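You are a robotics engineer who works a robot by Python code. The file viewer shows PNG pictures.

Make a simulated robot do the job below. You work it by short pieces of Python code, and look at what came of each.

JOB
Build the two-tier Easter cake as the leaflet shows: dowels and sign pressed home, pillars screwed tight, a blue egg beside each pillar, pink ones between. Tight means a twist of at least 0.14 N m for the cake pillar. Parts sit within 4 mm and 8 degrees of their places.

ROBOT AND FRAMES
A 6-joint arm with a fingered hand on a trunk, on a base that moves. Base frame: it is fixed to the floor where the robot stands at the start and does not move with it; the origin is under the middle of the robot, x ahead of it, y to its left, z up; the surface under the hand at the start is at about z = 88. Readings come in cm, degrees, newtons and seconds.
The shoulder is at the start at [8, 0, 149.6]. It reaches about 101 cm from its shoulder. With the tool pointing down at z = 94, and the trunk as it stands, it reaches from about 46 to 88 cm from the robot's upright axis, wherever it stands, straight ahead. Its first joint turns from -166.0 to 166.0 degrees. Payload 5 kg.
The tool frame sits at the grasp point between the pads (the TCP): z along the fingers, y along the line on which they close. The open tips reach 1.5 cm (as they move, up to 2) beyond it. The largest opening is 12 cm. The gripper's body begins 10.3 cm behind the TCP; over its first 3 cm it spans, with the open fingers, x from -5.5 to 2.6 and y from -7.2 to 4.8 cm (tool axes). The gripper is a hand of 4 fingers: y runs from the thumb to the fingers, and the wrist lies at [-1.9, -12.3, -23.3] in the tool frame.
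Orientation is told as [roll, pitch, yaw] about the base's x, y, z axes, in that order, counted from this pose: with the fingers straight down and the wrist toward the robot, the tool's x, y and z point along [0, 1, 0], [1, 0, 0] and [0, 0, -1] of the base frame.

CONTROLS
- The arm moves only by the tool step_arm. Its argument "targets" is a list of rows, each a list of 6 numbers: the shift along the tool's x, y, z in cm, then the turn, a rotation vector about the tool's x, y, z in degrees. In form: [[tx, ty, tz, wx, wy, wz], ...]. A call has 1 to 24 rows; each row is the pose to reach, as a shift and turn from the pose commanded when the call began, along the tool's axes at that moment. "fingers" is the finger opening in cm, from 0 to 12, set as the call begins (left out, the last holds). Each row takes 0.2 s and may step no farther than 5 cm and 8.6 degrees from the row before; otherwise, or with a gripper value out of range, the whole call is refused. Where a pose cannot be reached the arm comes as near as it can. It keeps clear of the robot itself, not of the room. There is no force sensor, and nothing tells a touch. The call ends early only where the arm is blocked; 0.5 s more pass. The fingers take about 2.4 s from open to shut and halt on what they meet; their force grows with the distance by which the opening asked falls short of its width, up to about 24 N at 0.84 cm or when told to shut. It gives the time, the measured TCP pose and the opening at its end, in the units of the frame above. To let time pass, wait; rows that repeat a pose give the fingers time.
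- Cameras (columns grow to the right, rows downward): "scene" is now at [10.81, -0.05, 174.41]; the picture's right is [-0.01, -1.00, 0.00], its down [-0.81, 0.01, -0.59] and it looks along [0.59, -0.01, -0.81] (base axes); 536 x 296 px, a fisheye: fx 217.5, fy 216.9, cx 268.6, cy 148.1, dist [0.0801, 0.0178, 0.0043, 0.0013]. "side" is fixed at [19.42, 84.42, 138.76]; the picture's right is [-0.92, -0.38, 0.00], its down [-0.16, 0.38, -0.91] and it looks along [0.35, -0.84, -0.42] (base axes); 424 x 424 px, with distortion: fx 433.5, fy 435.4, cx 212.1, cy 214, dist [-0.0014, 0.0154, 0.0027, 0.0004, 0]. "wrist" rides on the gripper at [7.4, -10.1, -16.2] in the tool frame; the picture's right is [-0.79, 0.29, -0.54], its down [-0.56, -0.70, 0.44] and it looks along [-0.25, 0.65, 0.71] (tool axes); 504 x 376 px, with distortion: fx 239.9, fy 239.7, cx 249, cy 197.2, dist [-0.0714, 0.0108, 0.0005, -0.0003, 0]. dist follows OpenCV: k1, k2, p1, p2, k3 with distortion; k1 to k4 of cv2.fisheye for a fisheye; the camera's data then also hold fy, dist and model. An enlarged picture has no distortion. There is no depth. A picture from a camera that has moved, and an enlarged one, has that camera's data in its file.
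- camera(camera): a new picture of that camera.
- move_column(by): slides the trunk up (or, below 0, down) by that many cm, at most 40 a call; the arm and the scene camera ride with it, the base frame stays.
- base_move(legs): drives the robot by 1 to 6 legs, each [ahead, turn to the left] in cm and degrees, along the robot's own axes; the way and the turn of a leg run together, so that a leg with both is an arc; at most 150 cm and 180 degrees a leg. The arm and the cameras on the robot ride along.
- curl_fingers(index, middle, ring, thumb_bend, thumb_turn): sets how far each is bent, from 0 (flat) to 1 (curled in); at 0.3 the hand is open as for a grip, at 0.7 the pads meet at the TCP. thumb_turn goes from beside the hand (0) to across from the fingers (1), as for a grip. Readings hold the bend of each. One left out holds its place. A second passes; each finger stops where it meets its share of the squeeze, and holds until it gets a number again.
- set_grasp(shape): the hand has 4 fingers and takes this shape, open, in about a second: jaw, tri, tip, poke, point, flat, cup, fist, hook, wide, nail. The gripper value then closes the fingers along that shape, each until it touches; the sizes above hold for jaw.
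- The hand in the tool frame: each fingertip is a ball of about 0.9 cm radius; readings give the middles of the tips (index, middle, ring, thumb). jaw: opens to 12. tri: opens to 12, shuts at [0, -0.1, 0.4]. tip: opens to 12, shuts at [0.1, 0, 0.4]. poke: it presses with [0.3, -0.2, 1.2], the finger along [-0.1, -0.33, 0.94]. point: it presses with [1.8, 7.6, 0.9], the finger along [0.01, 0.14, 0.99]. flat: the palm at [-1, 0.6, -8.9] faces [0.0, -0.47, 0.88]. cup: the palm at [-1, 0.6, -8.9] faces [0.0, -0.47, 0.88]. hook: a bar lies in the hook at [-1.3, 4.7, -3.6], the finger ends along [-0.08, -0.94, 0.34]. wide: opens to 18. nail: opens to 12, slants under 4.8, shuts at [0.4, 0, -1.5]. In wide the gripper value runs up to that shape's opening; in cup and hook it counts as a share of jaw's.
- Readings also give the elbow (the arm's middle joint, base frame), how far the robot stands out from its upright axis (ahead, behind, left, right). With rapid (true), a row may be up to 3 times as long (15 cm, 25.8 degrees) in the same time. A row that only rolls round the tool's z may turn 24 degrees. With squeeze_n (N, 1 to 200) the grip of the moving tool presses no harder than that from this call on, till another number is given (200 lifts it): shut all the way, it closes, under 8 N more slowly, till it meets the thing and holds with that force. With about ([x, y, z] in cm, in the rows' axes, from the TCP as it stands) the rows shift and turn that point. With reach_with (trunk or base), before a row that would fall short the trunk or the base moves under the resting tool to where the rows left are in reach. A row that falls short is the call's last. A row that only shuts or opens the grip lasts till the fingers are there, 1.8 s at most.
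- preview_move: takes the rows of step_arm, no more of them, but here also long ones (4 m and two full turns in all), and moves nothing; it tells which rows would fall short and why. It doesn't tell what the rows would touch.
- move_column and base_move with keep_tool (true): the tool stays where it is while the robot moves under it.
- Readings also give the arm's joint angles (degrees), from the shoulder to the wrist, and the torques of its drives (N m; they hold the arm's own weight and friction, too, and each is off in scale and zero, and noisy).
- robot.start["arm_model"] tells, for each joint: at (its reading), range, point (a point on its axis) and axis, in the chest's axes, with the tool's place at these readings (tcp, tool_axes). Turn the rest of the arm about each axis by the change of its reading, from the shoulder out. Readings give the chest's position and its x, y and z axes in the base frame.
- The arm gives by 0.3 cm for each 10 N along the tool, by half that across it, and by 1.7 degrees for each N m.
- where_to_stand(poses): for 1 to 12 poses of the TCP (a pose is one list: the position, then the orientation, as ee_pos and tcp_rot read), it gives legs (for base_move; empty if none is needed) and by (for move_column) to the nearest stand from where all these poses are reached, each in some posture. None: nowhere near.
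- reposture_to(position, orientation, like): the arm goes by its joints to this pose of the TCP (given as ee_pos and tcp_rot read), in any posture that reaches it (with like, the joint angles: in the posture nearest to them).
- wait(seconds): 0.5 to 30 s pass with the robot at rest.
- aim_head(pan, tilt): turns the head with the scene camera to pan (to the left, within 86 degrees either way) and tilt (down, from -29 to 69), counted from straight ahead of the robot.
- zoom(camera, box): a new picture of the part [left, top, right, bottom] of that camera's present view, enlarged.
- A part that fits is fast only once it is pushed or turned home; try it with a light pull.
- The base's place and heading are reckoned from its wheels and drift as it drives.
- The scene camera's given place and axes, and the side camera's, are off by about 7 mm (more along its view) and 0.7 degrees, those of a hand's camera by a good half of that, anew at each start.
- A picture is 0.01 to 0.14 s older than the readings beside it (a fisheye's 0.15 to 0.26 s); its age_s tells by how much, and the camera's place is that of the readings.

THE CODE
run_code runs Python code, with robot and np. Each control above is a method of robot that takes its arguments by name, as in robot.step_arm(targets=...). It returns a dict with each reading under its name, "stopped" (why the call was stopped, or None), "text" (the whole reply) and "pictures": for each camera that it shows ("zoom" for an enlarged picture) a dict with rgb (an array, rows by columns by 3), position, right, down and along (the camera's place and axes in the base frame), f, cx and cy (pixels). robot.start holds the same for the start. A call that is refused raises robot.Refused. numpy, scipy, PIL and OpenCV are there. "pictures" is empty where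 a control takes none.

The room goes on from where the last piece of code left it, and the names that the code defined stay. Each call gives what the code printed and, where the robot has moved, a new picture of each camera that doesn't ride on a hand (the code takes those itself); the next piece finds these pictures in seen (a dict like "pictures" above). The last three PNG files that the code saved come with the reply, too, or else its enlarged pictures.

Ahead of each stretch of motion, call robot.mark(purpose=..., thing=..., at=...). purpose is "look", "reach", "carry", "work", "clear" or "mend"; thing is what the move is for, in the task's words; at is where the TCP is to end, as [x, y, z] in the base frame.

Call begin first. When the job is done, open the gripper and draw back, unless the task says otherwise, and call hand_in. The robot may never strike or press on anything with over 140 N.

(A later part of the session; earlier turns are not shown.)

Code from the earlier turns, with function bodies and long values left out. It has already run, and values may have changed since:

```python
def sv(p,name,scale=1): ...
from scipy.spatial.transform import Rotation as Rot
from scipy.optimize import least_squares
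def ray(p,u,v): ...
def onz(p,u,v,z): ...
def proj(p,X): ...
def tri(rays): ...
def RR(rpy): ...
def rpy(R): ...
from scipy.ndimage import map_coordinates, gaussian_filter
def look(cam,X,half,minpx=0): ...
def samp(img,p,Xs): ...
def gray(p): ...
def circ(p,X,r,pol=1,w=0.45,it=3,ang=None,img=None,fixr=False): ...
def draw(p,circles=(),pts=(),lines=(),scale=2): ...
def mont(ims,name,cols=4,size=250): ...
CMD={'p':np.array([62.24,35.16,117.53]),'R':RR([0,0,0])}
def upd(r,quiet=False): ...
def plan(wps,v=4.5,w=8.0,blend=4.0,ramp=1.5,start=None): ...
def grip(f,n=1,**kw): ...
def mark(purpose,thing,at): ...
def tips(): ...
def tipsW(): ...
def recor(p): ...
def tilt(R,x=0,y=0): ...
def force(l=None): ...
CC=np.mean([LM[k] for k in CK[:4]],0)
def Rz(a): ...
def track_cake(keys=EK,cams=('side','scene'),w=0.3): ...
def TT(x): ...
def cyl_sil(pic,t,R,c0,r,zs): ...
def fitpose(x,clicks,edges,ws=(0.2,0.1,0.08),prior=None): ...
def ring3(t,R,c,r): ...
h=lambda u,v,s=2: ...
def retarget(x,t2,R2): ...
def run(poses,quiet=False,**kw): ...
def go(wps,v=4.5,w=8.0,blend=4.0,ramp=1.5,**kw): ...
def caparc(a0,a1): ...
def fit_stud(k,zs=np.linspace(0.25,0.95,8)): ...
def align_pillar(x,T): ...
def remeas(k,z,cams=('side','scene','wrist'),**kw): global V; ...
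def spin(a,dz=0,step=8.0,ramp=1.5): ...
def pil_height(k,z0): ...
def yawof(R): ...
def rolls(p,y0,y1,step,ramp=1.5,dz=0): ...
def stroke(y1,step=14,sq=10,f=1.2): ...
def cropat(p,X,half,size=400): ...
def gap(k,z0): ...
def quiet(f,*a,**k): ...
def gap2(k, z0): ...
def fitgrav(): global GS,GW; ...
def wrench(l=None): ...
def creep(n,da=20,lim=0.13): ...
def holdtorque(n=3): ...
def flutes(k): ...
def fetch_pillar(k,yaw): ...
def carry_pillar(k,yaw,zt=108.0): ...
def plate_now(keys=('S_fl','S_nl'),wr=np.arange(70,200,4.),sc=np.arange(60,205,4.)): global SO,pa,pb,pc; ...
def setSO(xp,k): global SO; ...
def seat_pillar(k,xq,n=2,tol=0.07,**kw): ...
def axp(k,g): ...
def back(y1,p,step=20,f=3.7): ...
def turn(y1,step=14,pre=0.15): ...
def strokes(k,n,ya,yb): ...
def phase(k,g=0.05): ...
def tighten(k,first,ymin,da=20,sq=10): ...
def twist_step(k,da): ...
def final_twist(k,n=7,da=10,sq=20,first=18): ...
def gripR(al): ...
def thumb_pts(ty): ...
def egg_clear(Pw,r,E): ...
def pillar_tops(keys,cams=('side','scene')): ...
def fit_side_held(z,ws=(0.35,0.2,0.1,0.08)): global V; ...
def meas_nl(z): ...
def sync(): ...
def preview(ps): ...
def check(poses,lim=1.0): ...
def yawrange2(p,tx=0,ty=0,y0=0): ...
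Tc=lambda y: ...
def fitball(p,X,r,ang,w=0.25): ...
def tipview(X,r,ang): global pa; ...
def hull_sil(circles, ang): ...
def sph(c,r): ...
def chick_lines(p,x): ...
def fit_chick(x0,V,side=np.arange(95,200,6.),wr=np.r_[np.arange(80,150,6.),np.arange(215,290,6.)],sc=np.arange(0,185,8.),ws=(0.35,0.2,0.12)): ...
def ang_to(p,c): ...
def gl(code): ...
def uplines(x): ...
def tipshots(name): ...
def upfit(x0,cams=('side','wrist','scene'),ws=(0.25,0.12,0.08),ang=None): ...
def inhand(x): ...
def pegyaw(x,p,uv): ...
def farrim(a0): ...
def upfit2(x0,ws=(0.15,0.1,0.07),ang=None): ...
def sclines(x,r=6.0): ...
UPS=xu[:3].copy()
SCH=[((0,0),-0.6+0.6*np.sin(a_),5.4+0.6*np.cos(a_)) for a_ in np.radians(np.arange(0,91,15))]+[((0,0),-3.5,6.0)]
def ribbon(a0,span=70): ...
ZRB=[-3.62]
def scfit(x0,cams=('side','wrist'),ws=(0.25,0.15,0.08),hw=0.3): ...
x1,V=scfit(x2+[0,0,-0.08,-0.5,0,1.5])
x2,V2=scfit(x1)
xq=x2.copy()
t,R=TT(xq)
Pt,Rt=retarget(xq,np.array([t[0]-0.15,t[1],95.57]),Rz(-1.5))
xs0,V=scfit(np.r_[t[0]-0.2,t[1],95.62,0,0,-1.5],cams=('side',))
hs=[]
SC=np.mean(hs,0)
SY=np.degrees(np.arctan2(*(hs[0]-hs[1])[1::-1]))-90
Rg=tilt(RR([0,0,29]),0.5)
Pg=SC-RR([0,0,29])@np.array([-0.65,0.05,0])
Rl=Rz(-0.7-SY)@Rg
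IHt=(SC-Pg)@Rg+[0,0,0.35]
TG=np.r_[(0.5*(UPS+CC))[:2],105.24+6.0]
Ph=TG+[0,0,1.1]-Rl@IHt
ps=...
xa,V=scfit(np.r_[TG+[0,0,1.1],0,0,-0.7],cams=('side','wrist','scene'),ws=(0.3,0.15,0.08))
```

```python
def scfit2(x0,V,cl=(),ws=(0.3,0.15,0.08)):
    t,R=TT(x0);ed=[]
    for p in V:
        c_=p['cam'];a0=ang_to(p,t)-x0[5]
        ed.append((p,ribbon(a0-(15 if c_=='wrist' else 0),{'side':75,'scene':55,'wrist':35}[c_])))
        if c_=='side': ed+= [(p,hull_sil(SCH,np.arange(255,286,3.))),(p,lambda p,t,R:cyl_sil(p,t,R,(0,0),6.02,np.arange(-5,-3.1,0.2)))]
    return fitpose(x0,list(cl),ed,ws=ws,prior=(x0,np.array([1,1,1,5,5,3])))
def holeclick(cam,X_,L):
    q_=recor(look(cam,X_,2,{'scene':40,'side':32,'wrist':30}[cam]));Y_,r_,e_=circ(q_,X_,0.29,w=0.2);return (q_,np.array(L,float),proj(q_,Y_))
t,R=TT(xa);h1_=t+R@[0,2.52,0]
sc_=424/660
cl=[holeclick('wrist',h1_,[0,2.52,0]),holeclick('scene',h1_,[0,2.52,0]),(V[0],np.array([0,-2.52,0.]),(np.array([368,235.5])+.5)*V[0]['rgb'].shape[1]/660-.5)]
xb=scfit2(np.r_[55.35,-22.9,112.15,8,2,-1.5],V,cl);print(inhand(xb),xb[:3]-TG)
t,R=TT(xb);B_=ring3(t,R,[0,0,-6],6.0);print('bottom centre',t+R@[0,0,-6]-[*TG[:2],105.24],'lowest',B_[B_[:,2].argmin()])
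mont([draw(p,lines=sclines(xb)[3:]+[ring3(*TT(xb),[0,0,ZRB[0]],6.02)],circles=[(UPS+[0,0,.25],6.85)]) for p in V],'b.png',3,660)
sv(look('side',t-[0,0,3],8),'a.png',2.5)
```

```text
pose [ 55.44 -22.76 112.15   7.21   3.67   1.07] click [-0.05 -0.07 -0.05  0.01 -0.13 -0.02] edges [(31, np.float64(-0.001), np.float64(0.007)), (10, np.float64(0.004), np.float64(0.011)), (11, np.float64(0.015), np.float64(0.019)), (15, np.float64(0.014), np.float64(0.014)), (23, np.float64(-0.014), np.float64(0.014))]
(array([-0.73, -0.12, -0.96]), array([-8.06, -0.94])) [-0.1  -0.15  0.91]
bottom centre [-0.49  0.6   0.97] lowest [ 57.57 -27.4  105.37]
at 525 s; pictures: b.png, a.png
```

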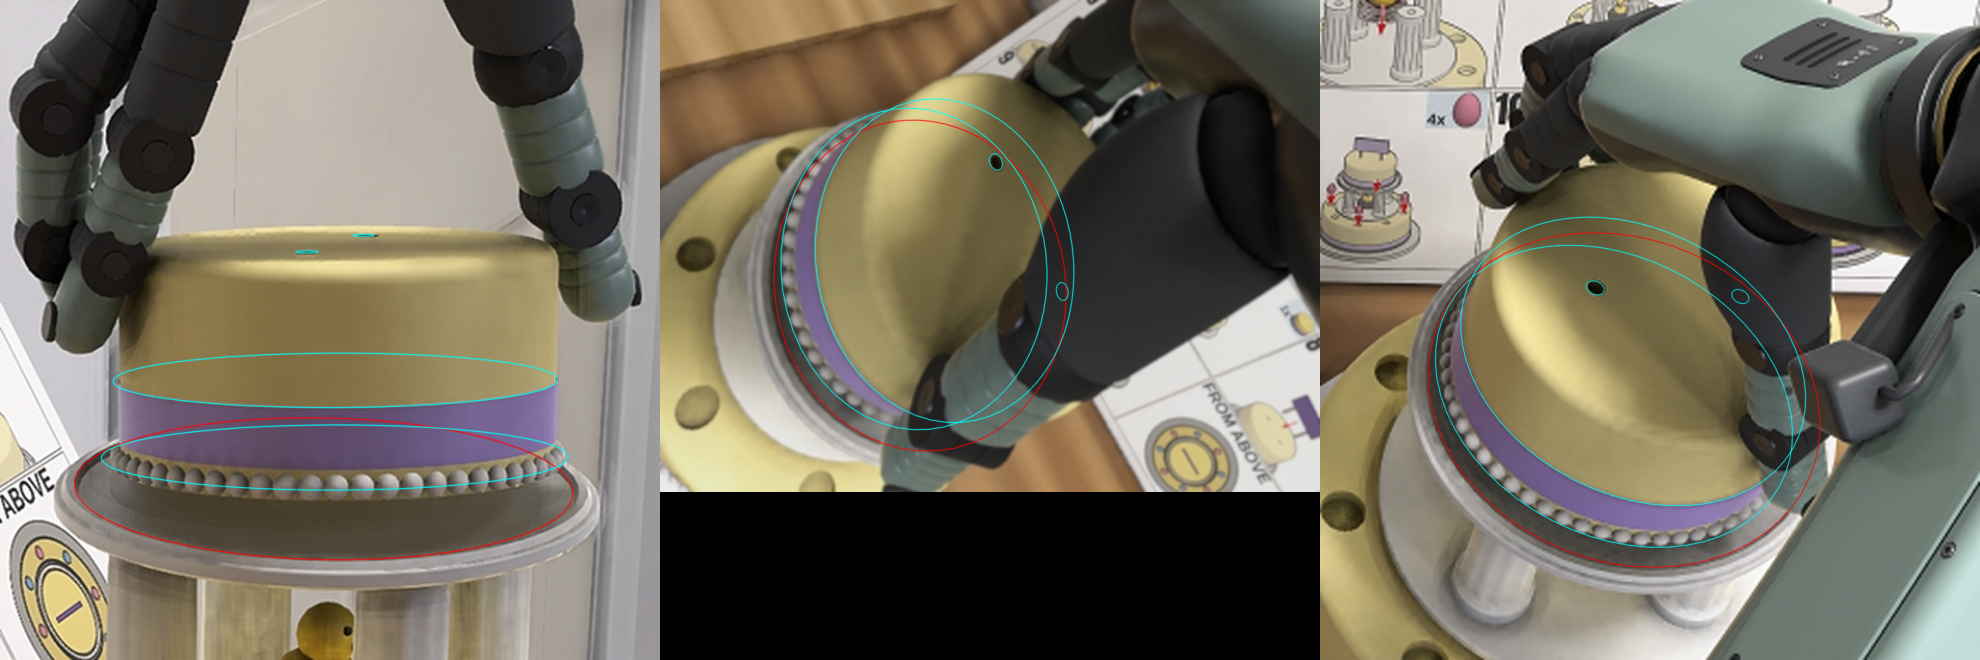

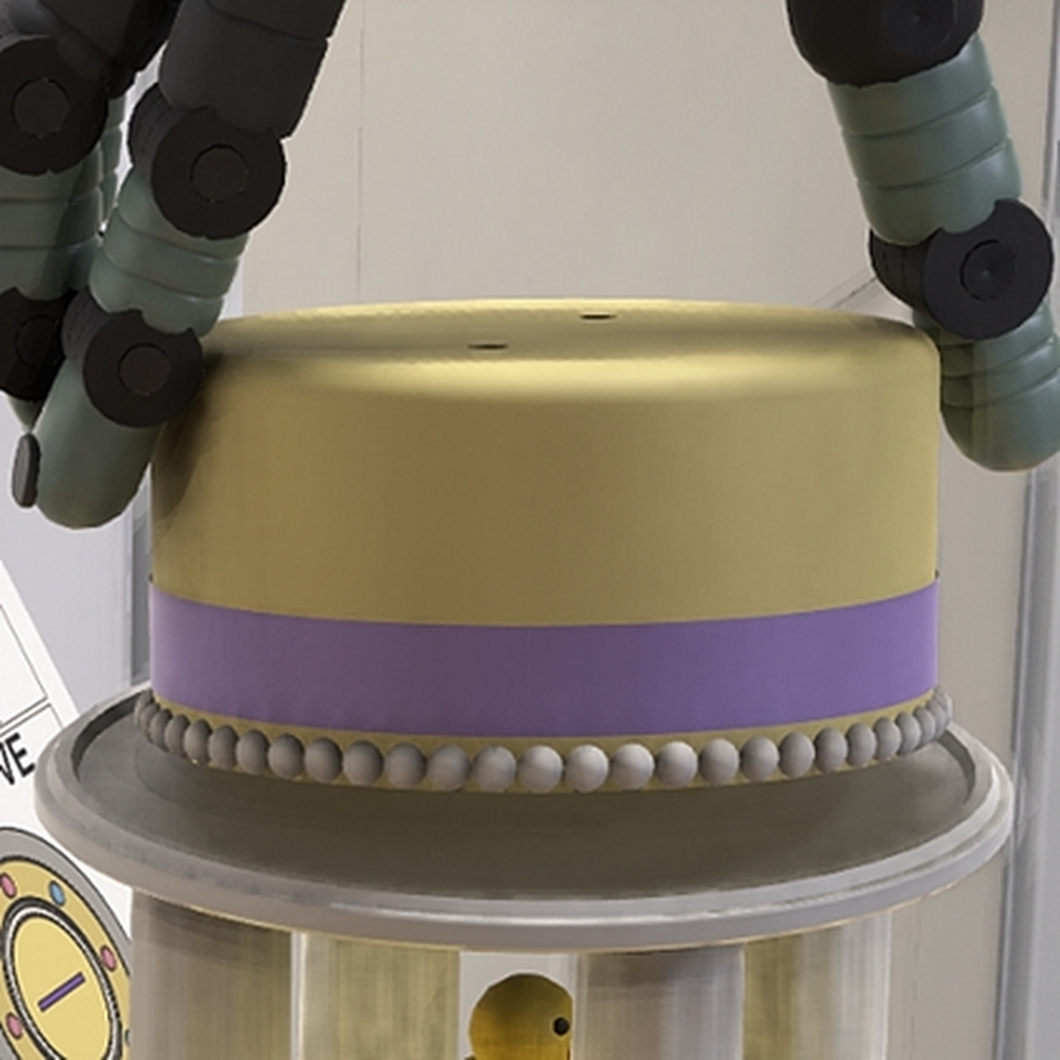

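```python
xq=xb.copy();xq[:3]+=[-0.04,-0.02,-0.05];xq[3:5]*=1.12;xq[5]=-0.4
Pt,Rt=retarget(xq,TG+[0,0,0.5],Rz(-0.7));print(Pt-CMD['p'],rpy(Rt))
Rm=Rot.from_rotvec(0.6*Rot.from_matrix(Rt@CMD['R'].T).as_rotvec()).as_matrix()@CMD['R']
run(check([(CMD['p']+[0.4,0.4,0]*(Pt-CMD['p'])+[0,0,0.1],Rot.from_rotvec(0.35*Rot.from_matrix(Rt@CMD['R'].T).as_rotvec()).as_matrix()@CMD['R']),(CMD['p']+[0.8,0.8,0.4]*(Pt-CMD['p']),Rot.from_rotvec(0.78*Rot.from_matrix(Rt@CMD['R'].T).as_rotvec()).as_matrix()@CMD['R']),(Pt,Rt)]))
print(tips(),force()[0])
track_cake(cams=('side','scene','wrist'))
def scmeas(x0,ws=(0.35,0.2,0.08)):
    t,R=TT(x0);V=[recor(look(c_,t-[0,0,2.5],9)) for c_ in ('side','wrist','scene')];cl=[]
    for c_,s_ in (('wrist',1),('scene',1),('side',1),('side',-1),('scene',-1)):
        L=np.array([0,2.52*s_,0]);X_=t+R@L;q_=recor(look(c_,X_,2,{'scene':40,'side':32,'wrist':30}[c_]))
        g_=gaussian_filter(gray(q_),1.5);rr_=1.2 if c_=='side' else 0.7;dd=np.stack(np.meshgrid(np.arange(-.7,.71,.05),np.arange(-rr_,rr_+.01,.05),[0.]),-1).reshape(-1,3)
        v_=samp(g_,q_,X_+dd);m_=v_<v_.min()+0.35*(np.median(v_)-v_.min());Y_=X_+dd[m_].mean(0)
        Y_,r_,e_=circ(q_,Y_,0.29,w=0.18)
        if e_<0.025 and abs(r_-0.29)<0.045: cl.append((q_,L,proj(q_,Y_)))
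    print([(c_[0]['cam'],int(np.sign(c_[1][1]))) for c_ in cl])
    x=scfit2(x0,V,cl,ws);t,R=TT(x);B_=ring3(t,R,[0,0,-6],6.0);print('bottom centre',t+R@[0,0,-6]-[*TG[:2],105.24],'lowest',B_[B_[:,2].argmin()])
    mont([draw(p,lines=sclines(x)[3:]+[ring3(t,R,[0,0,ZRB[0]],6.02)],circles=[(UPS+[0,0,.25],6.85)]) for p in V],'b.png',3,660)
    return x
xc=scmeas(np.r_[TG+[0,0,0.5],0,0,-0.7])
sv(look('side',TG-[0,0,3],8),'a.png',2.5)
```

```text
[ 0.21  0.03 -0.46] [-9.05  1.11 30.29]
t 526.0 ee [55.43, -22.18, 110.77] [-9.3, 1.3, 30.7] d [ 0.05 -0.13  0.04] [-0.31  0.03  0.41] w 11.85 
[[ 0.7   6.94  0.27]
 [-1.34  6.47  0.49]
 [-3.52  6.48  0.  ]
 [-0.1  -7.29  0.09]] [ 0.93  0.22 -5.59]
cake [ 55.51 -22.57   0.71] change [-0.   -0.   -0.02] n {'side': 4, 'scene': 3, 'wrist': 4} maxres 0.016
[('wrist', 1), ('scene', 1), ('side', 1), ('side', -1)]
pose [ 55.48 -22.52 111.72   2.4    1.98   0.64] click [-0.   -0.04 -0.05  0.   -0.01 -0.01 -0.1  -0.02] edges [(31, np.float64(-0.002), np.float64(0.008)), (11, np.float64(0.0), np.float64(0.016)), (19, np.float64(0.003), np.float64(0.011)), (15, np.float64(0.006), np.float64(0.013)), (22, np.float64(-0.0), np.float64(0.011))]
bottom centre [-0.27  0.34  0.49] lowest [ 59.33 -26.68 105.4 ]
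at 526 s; pictures: scene, side, b.png, a.png
```

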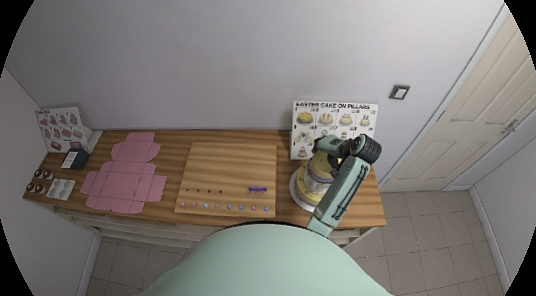

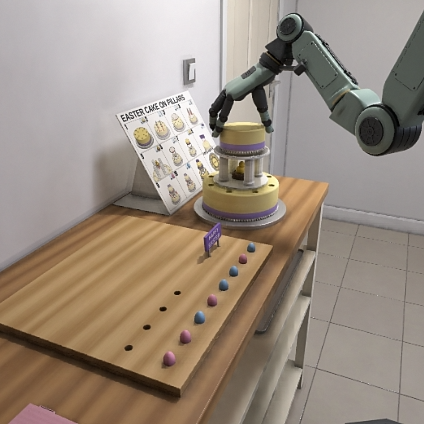

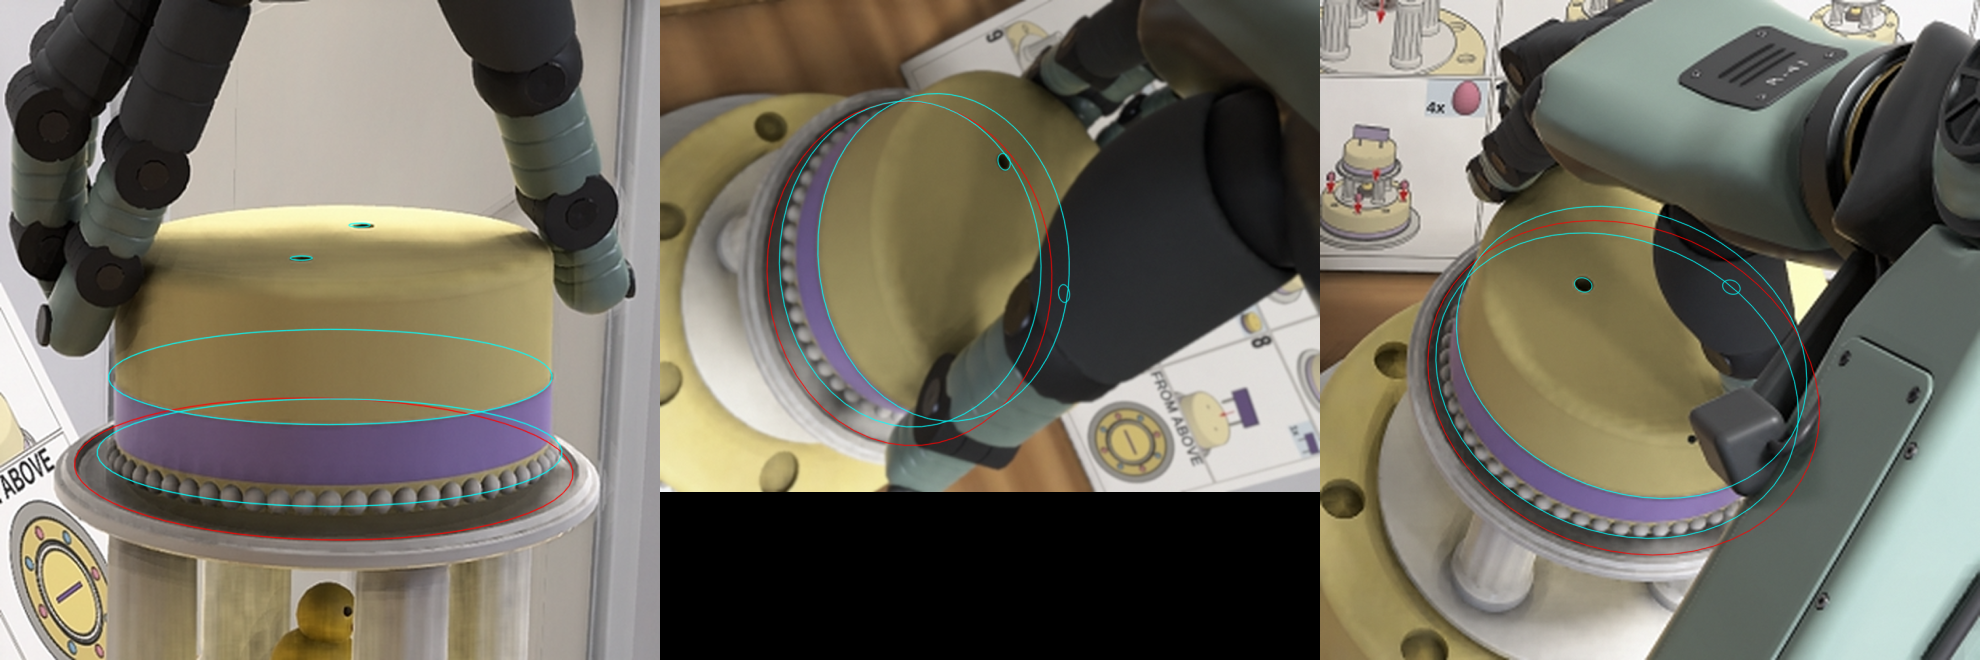

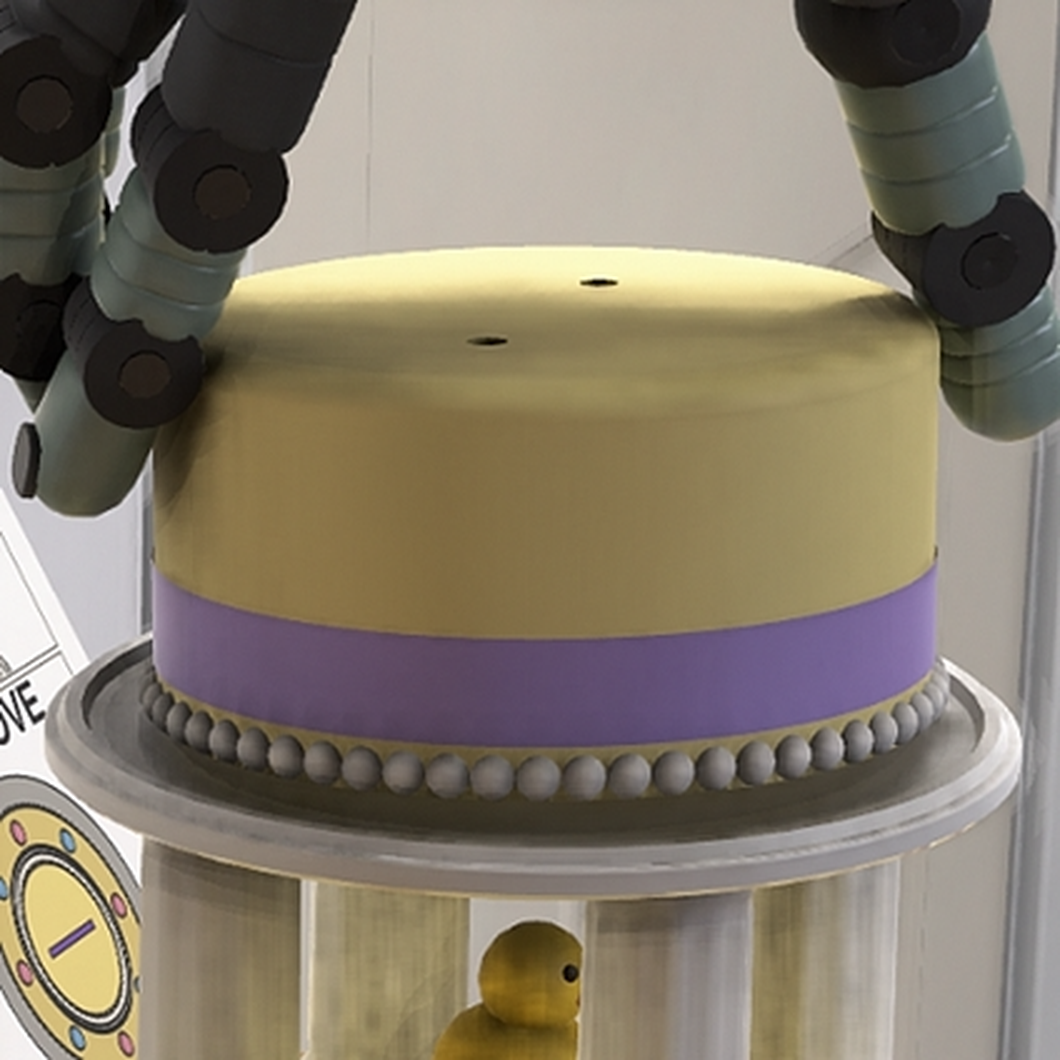

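```python
xq=xc.copy();xq[:3]+=[-0.05,-0.02,-0.03];xq[3:5]*=1.25;xq[5]=-0.3
Pt,Rt=retarget(xq,TG+[0,0,0.33],Rz(-0.7));print(Pt-CMD['p'],rpy(Rt))
Rm=Rot.from_rotvec(0.65*Rot.from_matrix(Rt@CMD['R'].T).as_rotvec()).as_matrix()@CMD['R']
run(check([(CMD['p']+[0.65,0.65,0.3]*(Pt-CMD['p']),Rm),(Pt,Rt),(Pt-[0,0,0.3],Rt),(Pt-[0,0,0.5],Rt)]))
print(tips(),force()[0])
track_cake(cams=('side','scene','wrist'))
xc=scmeas(np.r_[TG,0,0,-0.7])
sv(look('side',TG-[0,0,3],8),'a.png',2.5)
```

```text
[ 0.15 -0.12 -0.15] [-12.89   0.5   29.84]
t 527.3 ee [55.57, -22.27, 110.35] [-13.1, 0.2, 30.0] d [ 0.04 -0.1   0.27] [-0.03 -0.37  0.16] w 11.92 
[[ 0.77  7.07  0.32]
 [-1.34  6.47  0.49]
 [-3.52  6.48  0.  ]
 [-0.11 -7.21  0.08]] [0.54 0.16 0.44]
cake [ 55.51 -22.58   0.74] change [-0.   -0.    0.03] n {'side': 3, 'scene': 3, 'wrist': 4} maxres 0.019
[('wrist', 1), ('scene', 1), ('side', 1), ('side', -1)]
pose [ 55.6  -22.6  111.37  -0.1   -0.1   -0.76] click [-0.   -0.08 -0.02  0.   -0.05 -0.01 -0.03 -0.02] edges [(31, np.float64(-0.004), np.float64(0.009)), (11, np.float64(-0.001), np.float64(0.012)), (14, np.float64(0.018), np.float64(0.018)), (15, np.float64(0.011), np.float64(0.018)), (21, np.float64(-0.01), np.float64(0.014))]
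bottom centre [0.07 0.   0.13] lowest [ 51.2  -18.54 105.36]
at 527 s; pictures: scene, side, b.png, a.png
```

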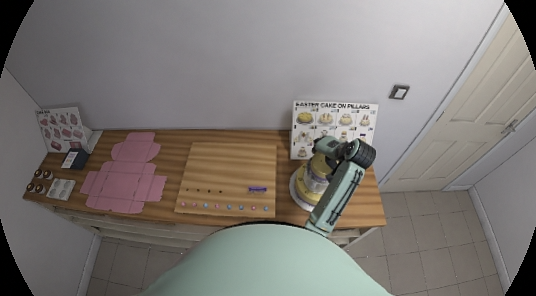

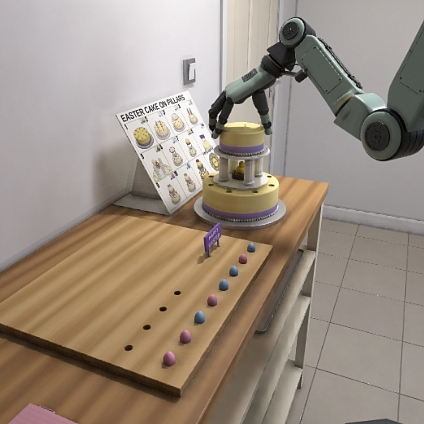

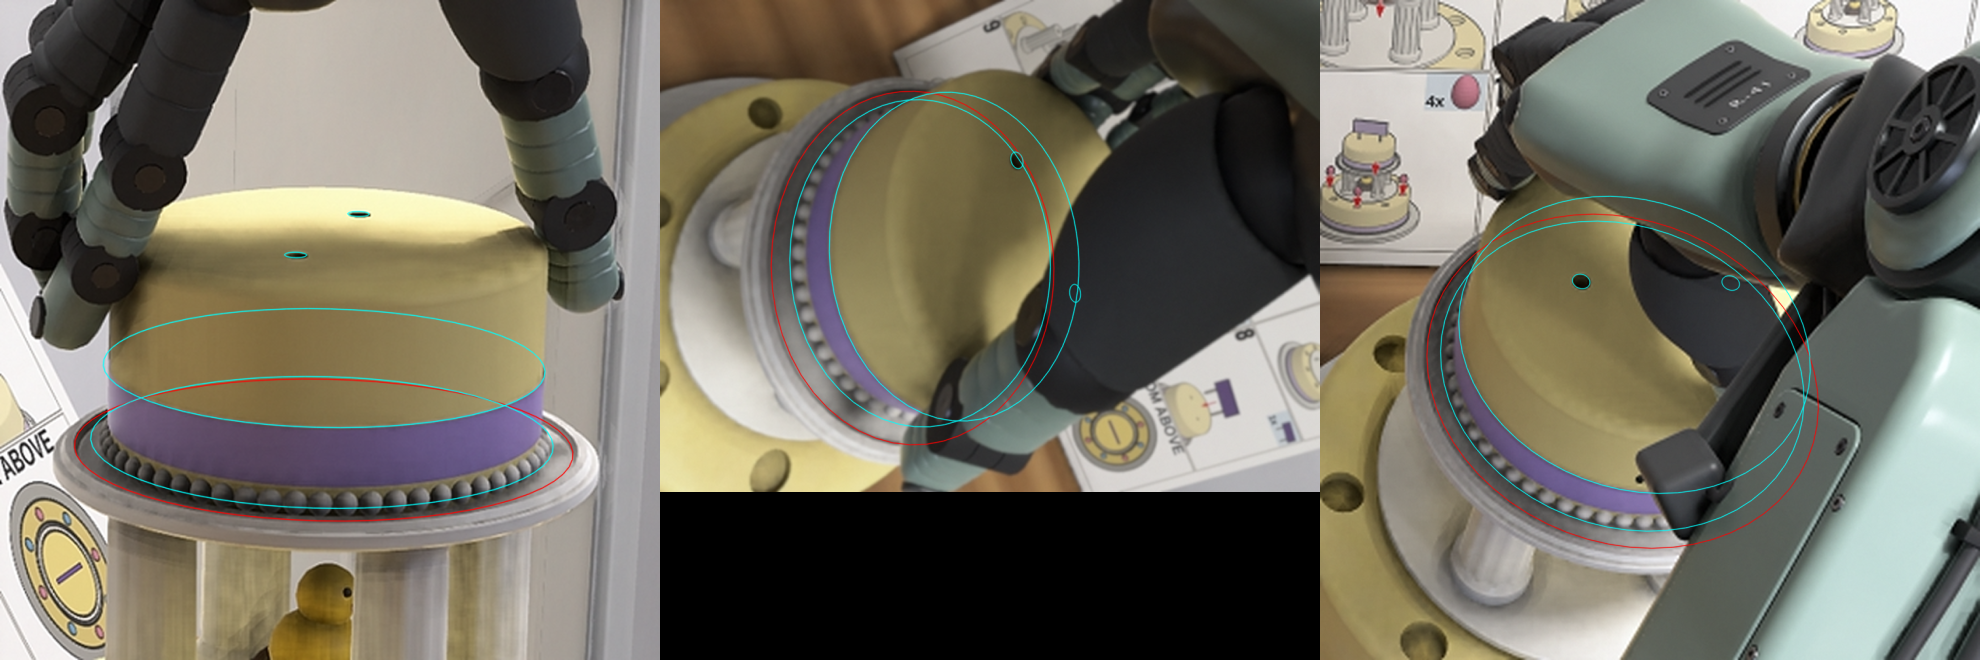

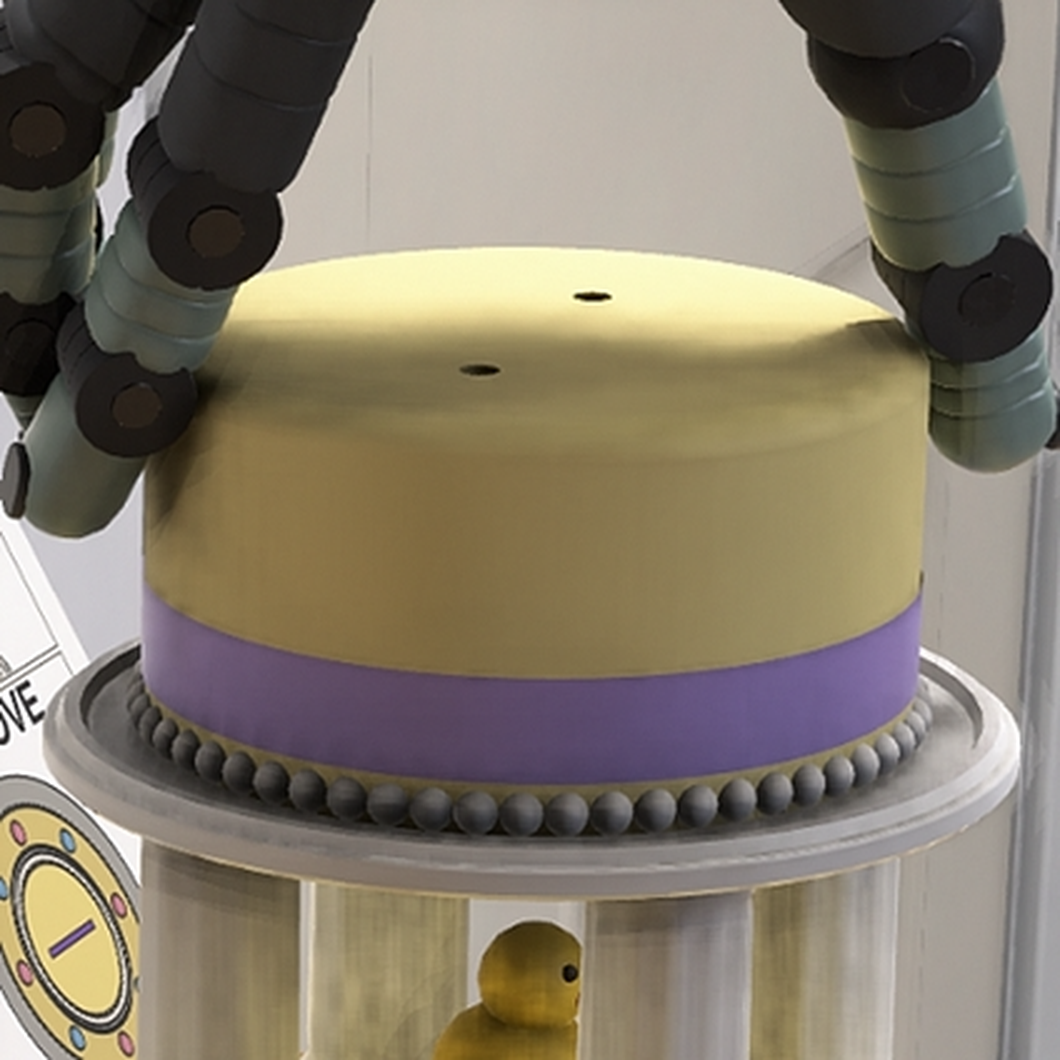

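```python
SG0=np.array([52.2,5.7,93.0])
sA=recor(look('side',SG0,6));sB=recor(look('scene',SG0,6,40))
sv(draw(sA,scale=2.5),'a.png');sv(draw(sB,scale=2),'b.png')
print(sA['rgb'].shape,sB['rgb'].shape)
sv(look('scene',np.array([79,-42,100]),8,40),'c.png',2)
```

```text
(424, 424, 3) (536, 536, 3)
at 527 s; pictures: a.png, b.png, c.png
```

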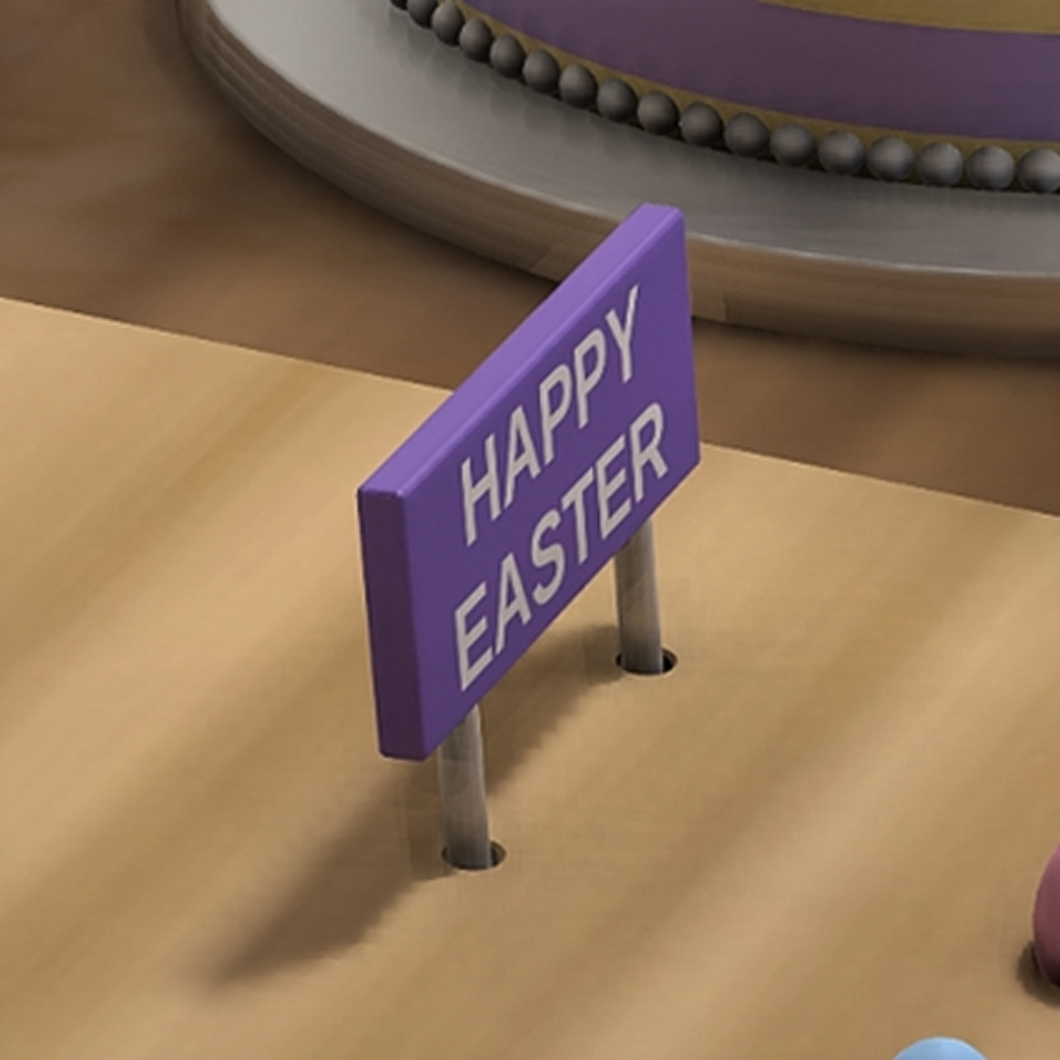

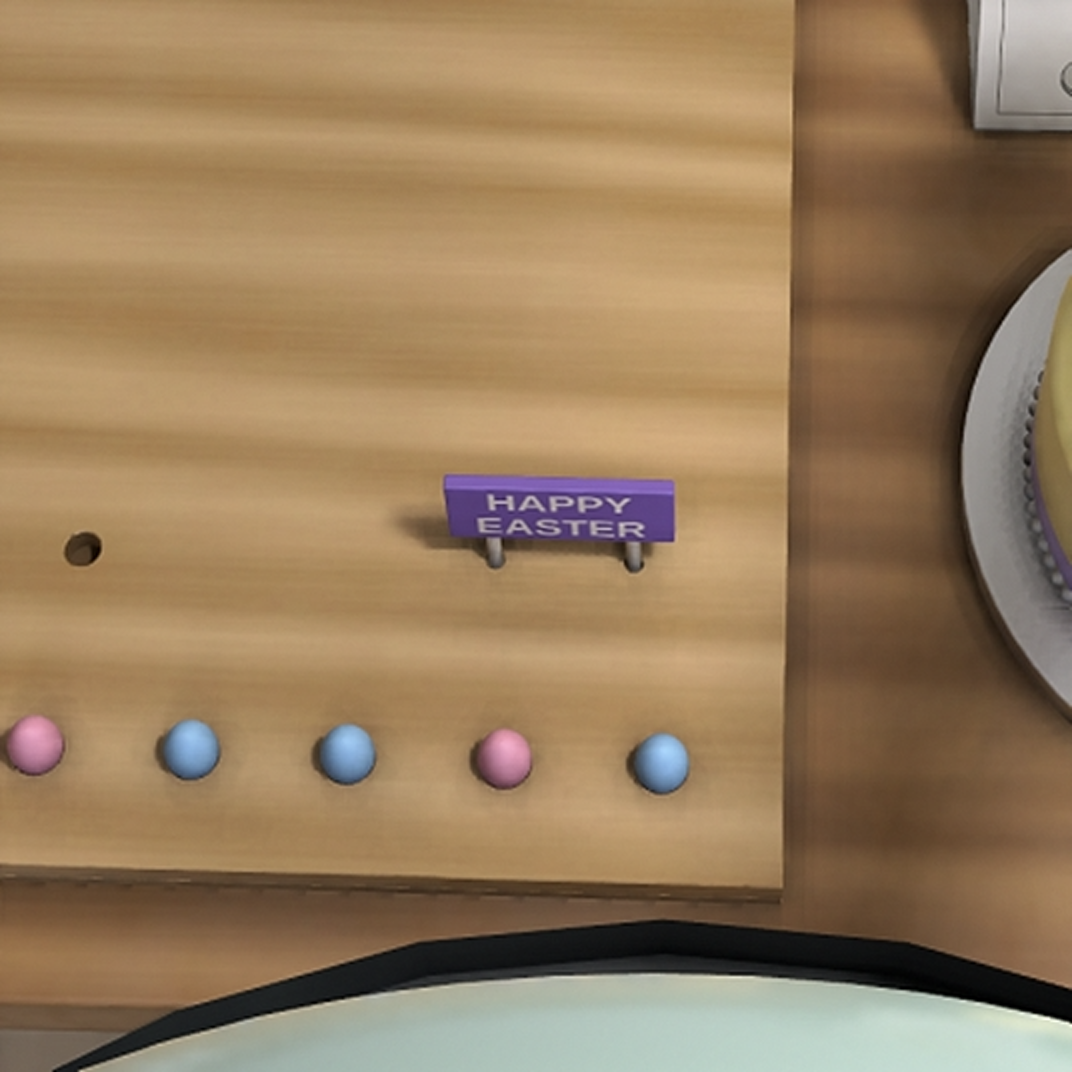

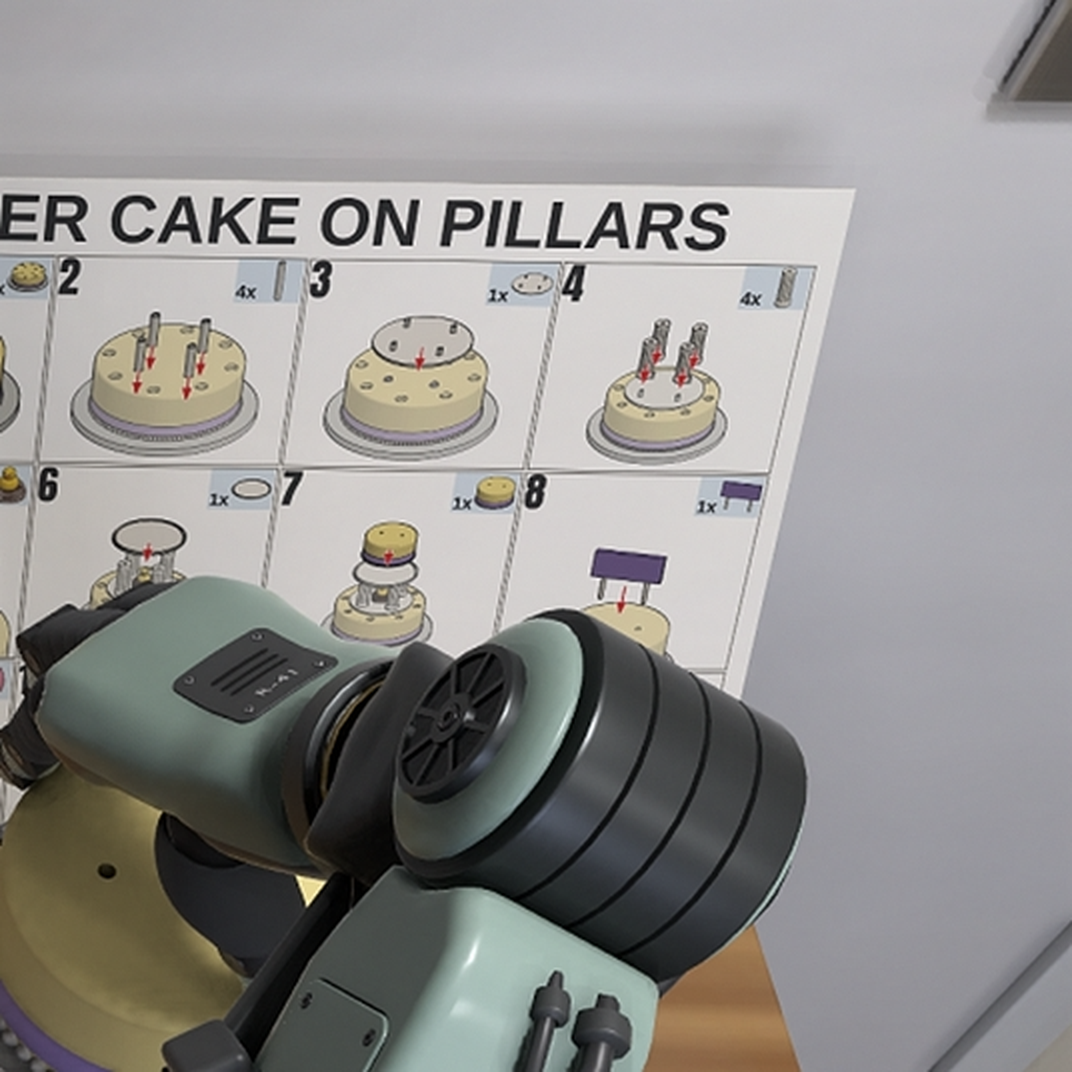

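```python
cs=[(sA,(1,1,1),h(358,490,2.5)),(sA,(-1,1,1),h(405,497,2.5)),(sA,(1,-1,1),h(645,203,2.5)),(sA,(-1,-1,1),h(683,209,2.5)),(sA,(1,1,0),h(381,756,2.5)),(sA,(-1,1,0),h(425,759,2.5)),(sA,(-1,-1,0),h(700,462,2.5)),
    (sB,(1,1,1),h(445,474)),(sB,(-1,1,1),h(443,487)),(sB,(1,-1,1),h(673,480)),(sB,(-1,-1,1),h(676,494)),(sB,(-1,1,0),h(450,537)),(sB,(-1,-1,0),h(675,542))]
def f_(a):
    t,R=TT(a[:6]);return np.concatenate([(proj(p,t+R@(np.array(L)*[a[8]/2,a[6]/2,a[7]]))-uv)/p['f']*np.linalg.norm(t-p['position']) for p,L,uv in cs])
s_=least_squares(f_,[52.2,5,92,0,0,0,7.5,3.4,0.6]);print(s_.x,np.abs(s_.fun).max())
xg=s_.x[:6];SW,SH,STH=s_.x[6:]
for uv in ((474,855),(647,660)): print(onz(sA,*h(*uv,2.5),89.62))
def sglines(x,leg=3.7):
    t,R=TT(x);c_=lambda *L:t+R@(np.array(L)*[STH/2,SW/2,SH])
    out=[[c_(s,1,0),c_(s,1,1),c_(s,-1,1),c_(s,-1,0),c_(s,1,0)] for s in (1,-1)]
    for s in (1,-1): out.append([t+R@[0,2.51*s,0],t+R@[0,2.51*s,-leg]])
    return out
mont([draw(p,lines=sglines(xg)) for p in (sA,sB)],'a.png',2,900)
for z_ in (94,116,118,120,122): print(z_,[yawrange2(np.array([55.5,-22.6,z_]) if z_>100 else np.array([52.2,5,z_]),tx_) for tx_ in (0,-10,10)])
```

```text
[52.24  4.96 91.59  0.2   4.58 -1.42  7.98  3.34  0.53] 0.0695658117655015
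[52.07  7.51 89.62]
[51.94  2.49 89.62]
94 [[-95, 120], [-95, 115], [-105, 125]]
116 [[-85, 35], [-95, 45], [-60, 15]]
118 [[-75, 30], [-90, 45], [-45, 0]]
120 [[-70, 25], [-85, 40], [0, 0]]
122 [[-60, 15], [-85, 35], [0, 0]]
at 527 s; pictures: a.png
```

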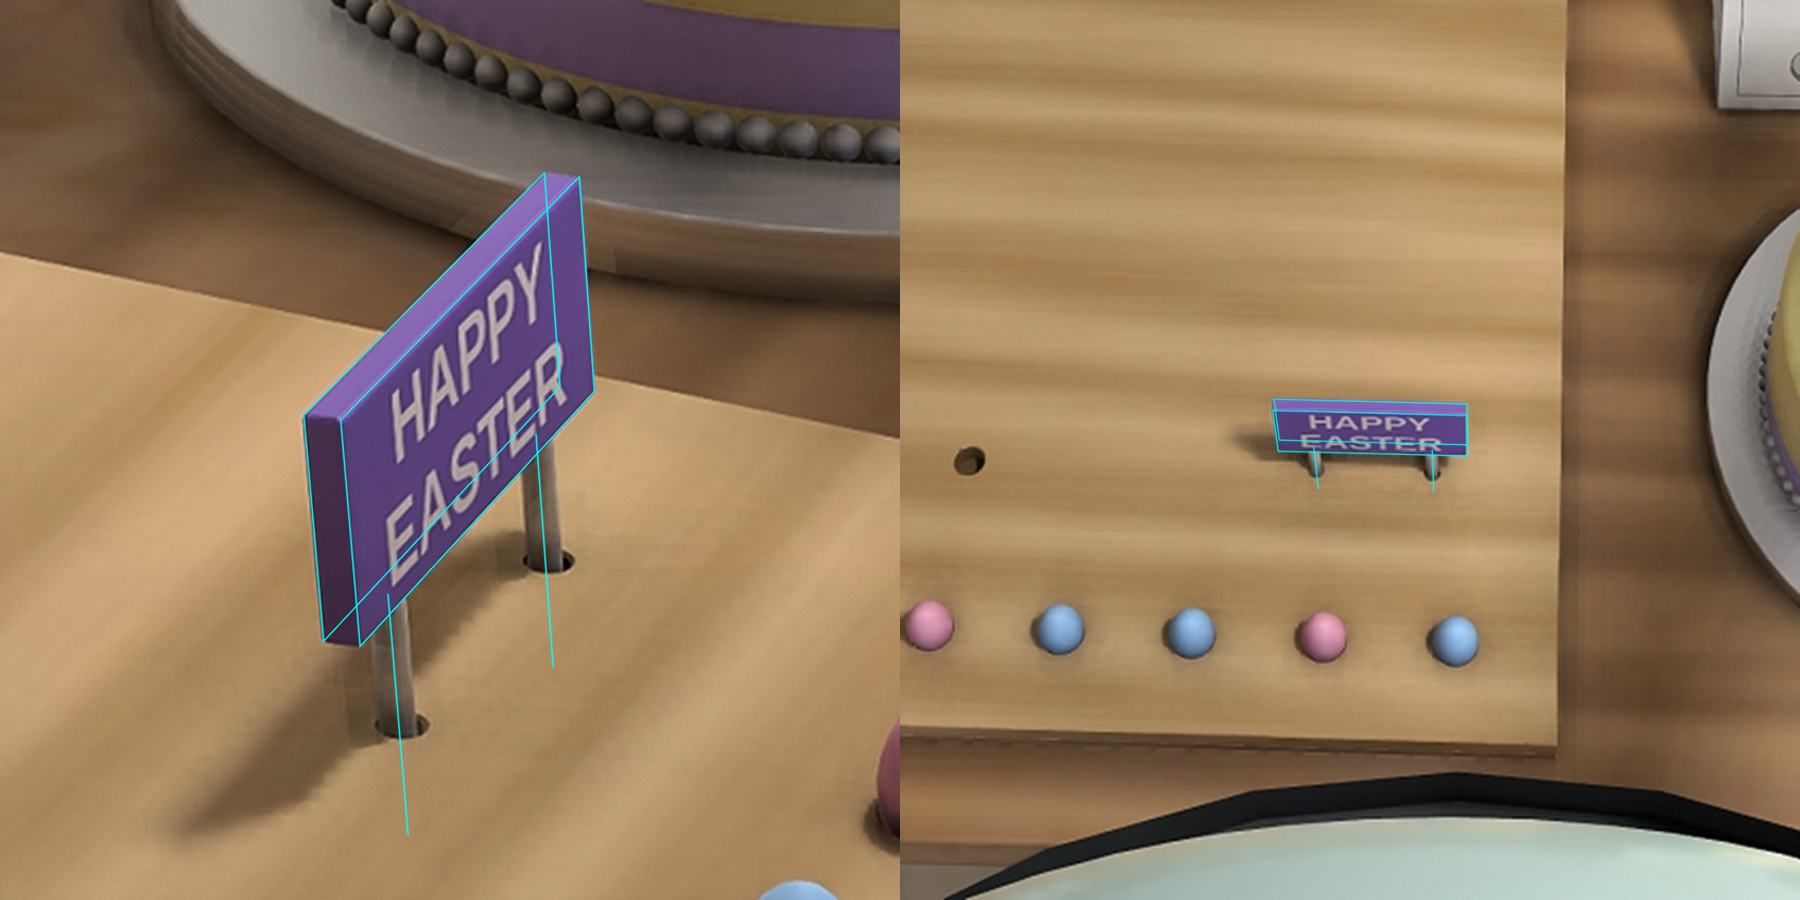

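```python
t,R=TT(xg);Gc=t+R@[0,0,SH-1.35]
Rg=RR([0,0,-1.5]);Pg=Gc+[0,0,0.5];print(Pg)
mark('clear','small cake',CMD['p']+[0,0,5.5])
grip(14.6)
p0_=CMD['p'].copy()
go([(p0_+[0,0,3.2],None,1.8),(p0_+[-0.3,1.5,5.8],RR([-7,0,20]),2.5)],blend=1.5)
mark('reach','sign',Pg)
upd(robot.set_grasp(shape='tri'))
go([(np.array([53.5,-3,116]),Rg),(Pg+[0,0,12],Rg),(Pg+[0,0,3.8],Rg,2.5)],blend=6,fingers=2.8,squeeze_n=10)
print(tips())
track_cake()
xc=np.r_[TG+[0,0,.1],0,0,-0.7];t,R=TT(xc);HS=[]
for s_ in (1,-1):
    X_=t+R@[0,2.52*s_,0];rs=[]
    for c_ in ('side','scene'):
        q_=recor(look(c_,X_,2,{'scene':40,'side':32}[c_]));Y_,r_,e_=circ(q_,X_,0.29,w=0.25);rs.append(ray(q_,*proj(q_,Y_)));print(c_,round(r_,3),round(e_,3))
    Y_,e_=tri(rs);HS.append(Y_);print(Y_,e_)
print(np.mean(HS,0)-UPS,np.mean(HS,0)-CC)
V=[recor(look('side',Gc,7)),recor(look('wrist',Gc,7))]
mont([draw(p,lines=sglines(xg)+[[X_,X_-[0,0,3.8]] for X_ in tipsW()[[0,1,3]]]) for p in V]+[draw(recor(look(c_,TG-[0,0,3],9)),circles=[(Y_,0.29) for Y_ in HS]) for c_ in ('side','scene')],'a.png',2,700)
```

```text
[52.4   4.95 94.07]
t 528.8 ee [55.62, -22.12, 110.08] [-13.2, 0.6, 30.1] d [0.09 0.05 0.  ] [-0.32 -0.07  0.26] w 14.4 
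t 530.2 ee [55.25, -20.99, 115.99] [-7.1, -0.2, 20.1] d [ 0.02 -0.32  0.11] [-0.03 -0.22  0.1 ] w 14.53 
t 531.1 ee [55.24, -20.99, 115.98] [-7.0, -0.1, 20.1] d [ 0.01 -0.32  0.1 ] [ 0.03 -0.09  0.1 ] w 11.43 
t 533.9 ee [52.5, 4.9, 97.76] [-0.1, 0.0, -1.0] d [ 0.1  -0.05 -0.11] [-0.1  0.   0.5] w 2.91 
[[ 1.15  2.28  0.49]
 [-1.11  2.29  0.36]
 [-3.33 -0.78 -6.51]
 [ 0.04 -2.39  0.3 ]]
cake [ 55.51 -22.58   0.75] change [ 0.   -0.    0.01] n {'side': 2, 'scene': 5} maxres 0.02
side 0.287 0.016
scene 0.291 0.008
[ 55.64 -20.13 111.35] [np.float64(0.015522197767052295), np.float64(0.015522197767038441)]
side 0.28 0.017
scene 0.294 0.009
[ 55.5  -25.15 111.35] [np.float64(0.0060344053258963755), np.float64(0.0060344053258904835)]
[0.   0.01 6.13] [ 0.05 -0.06 14.83]
at 534 s; pictures: scene, side, a.png
```

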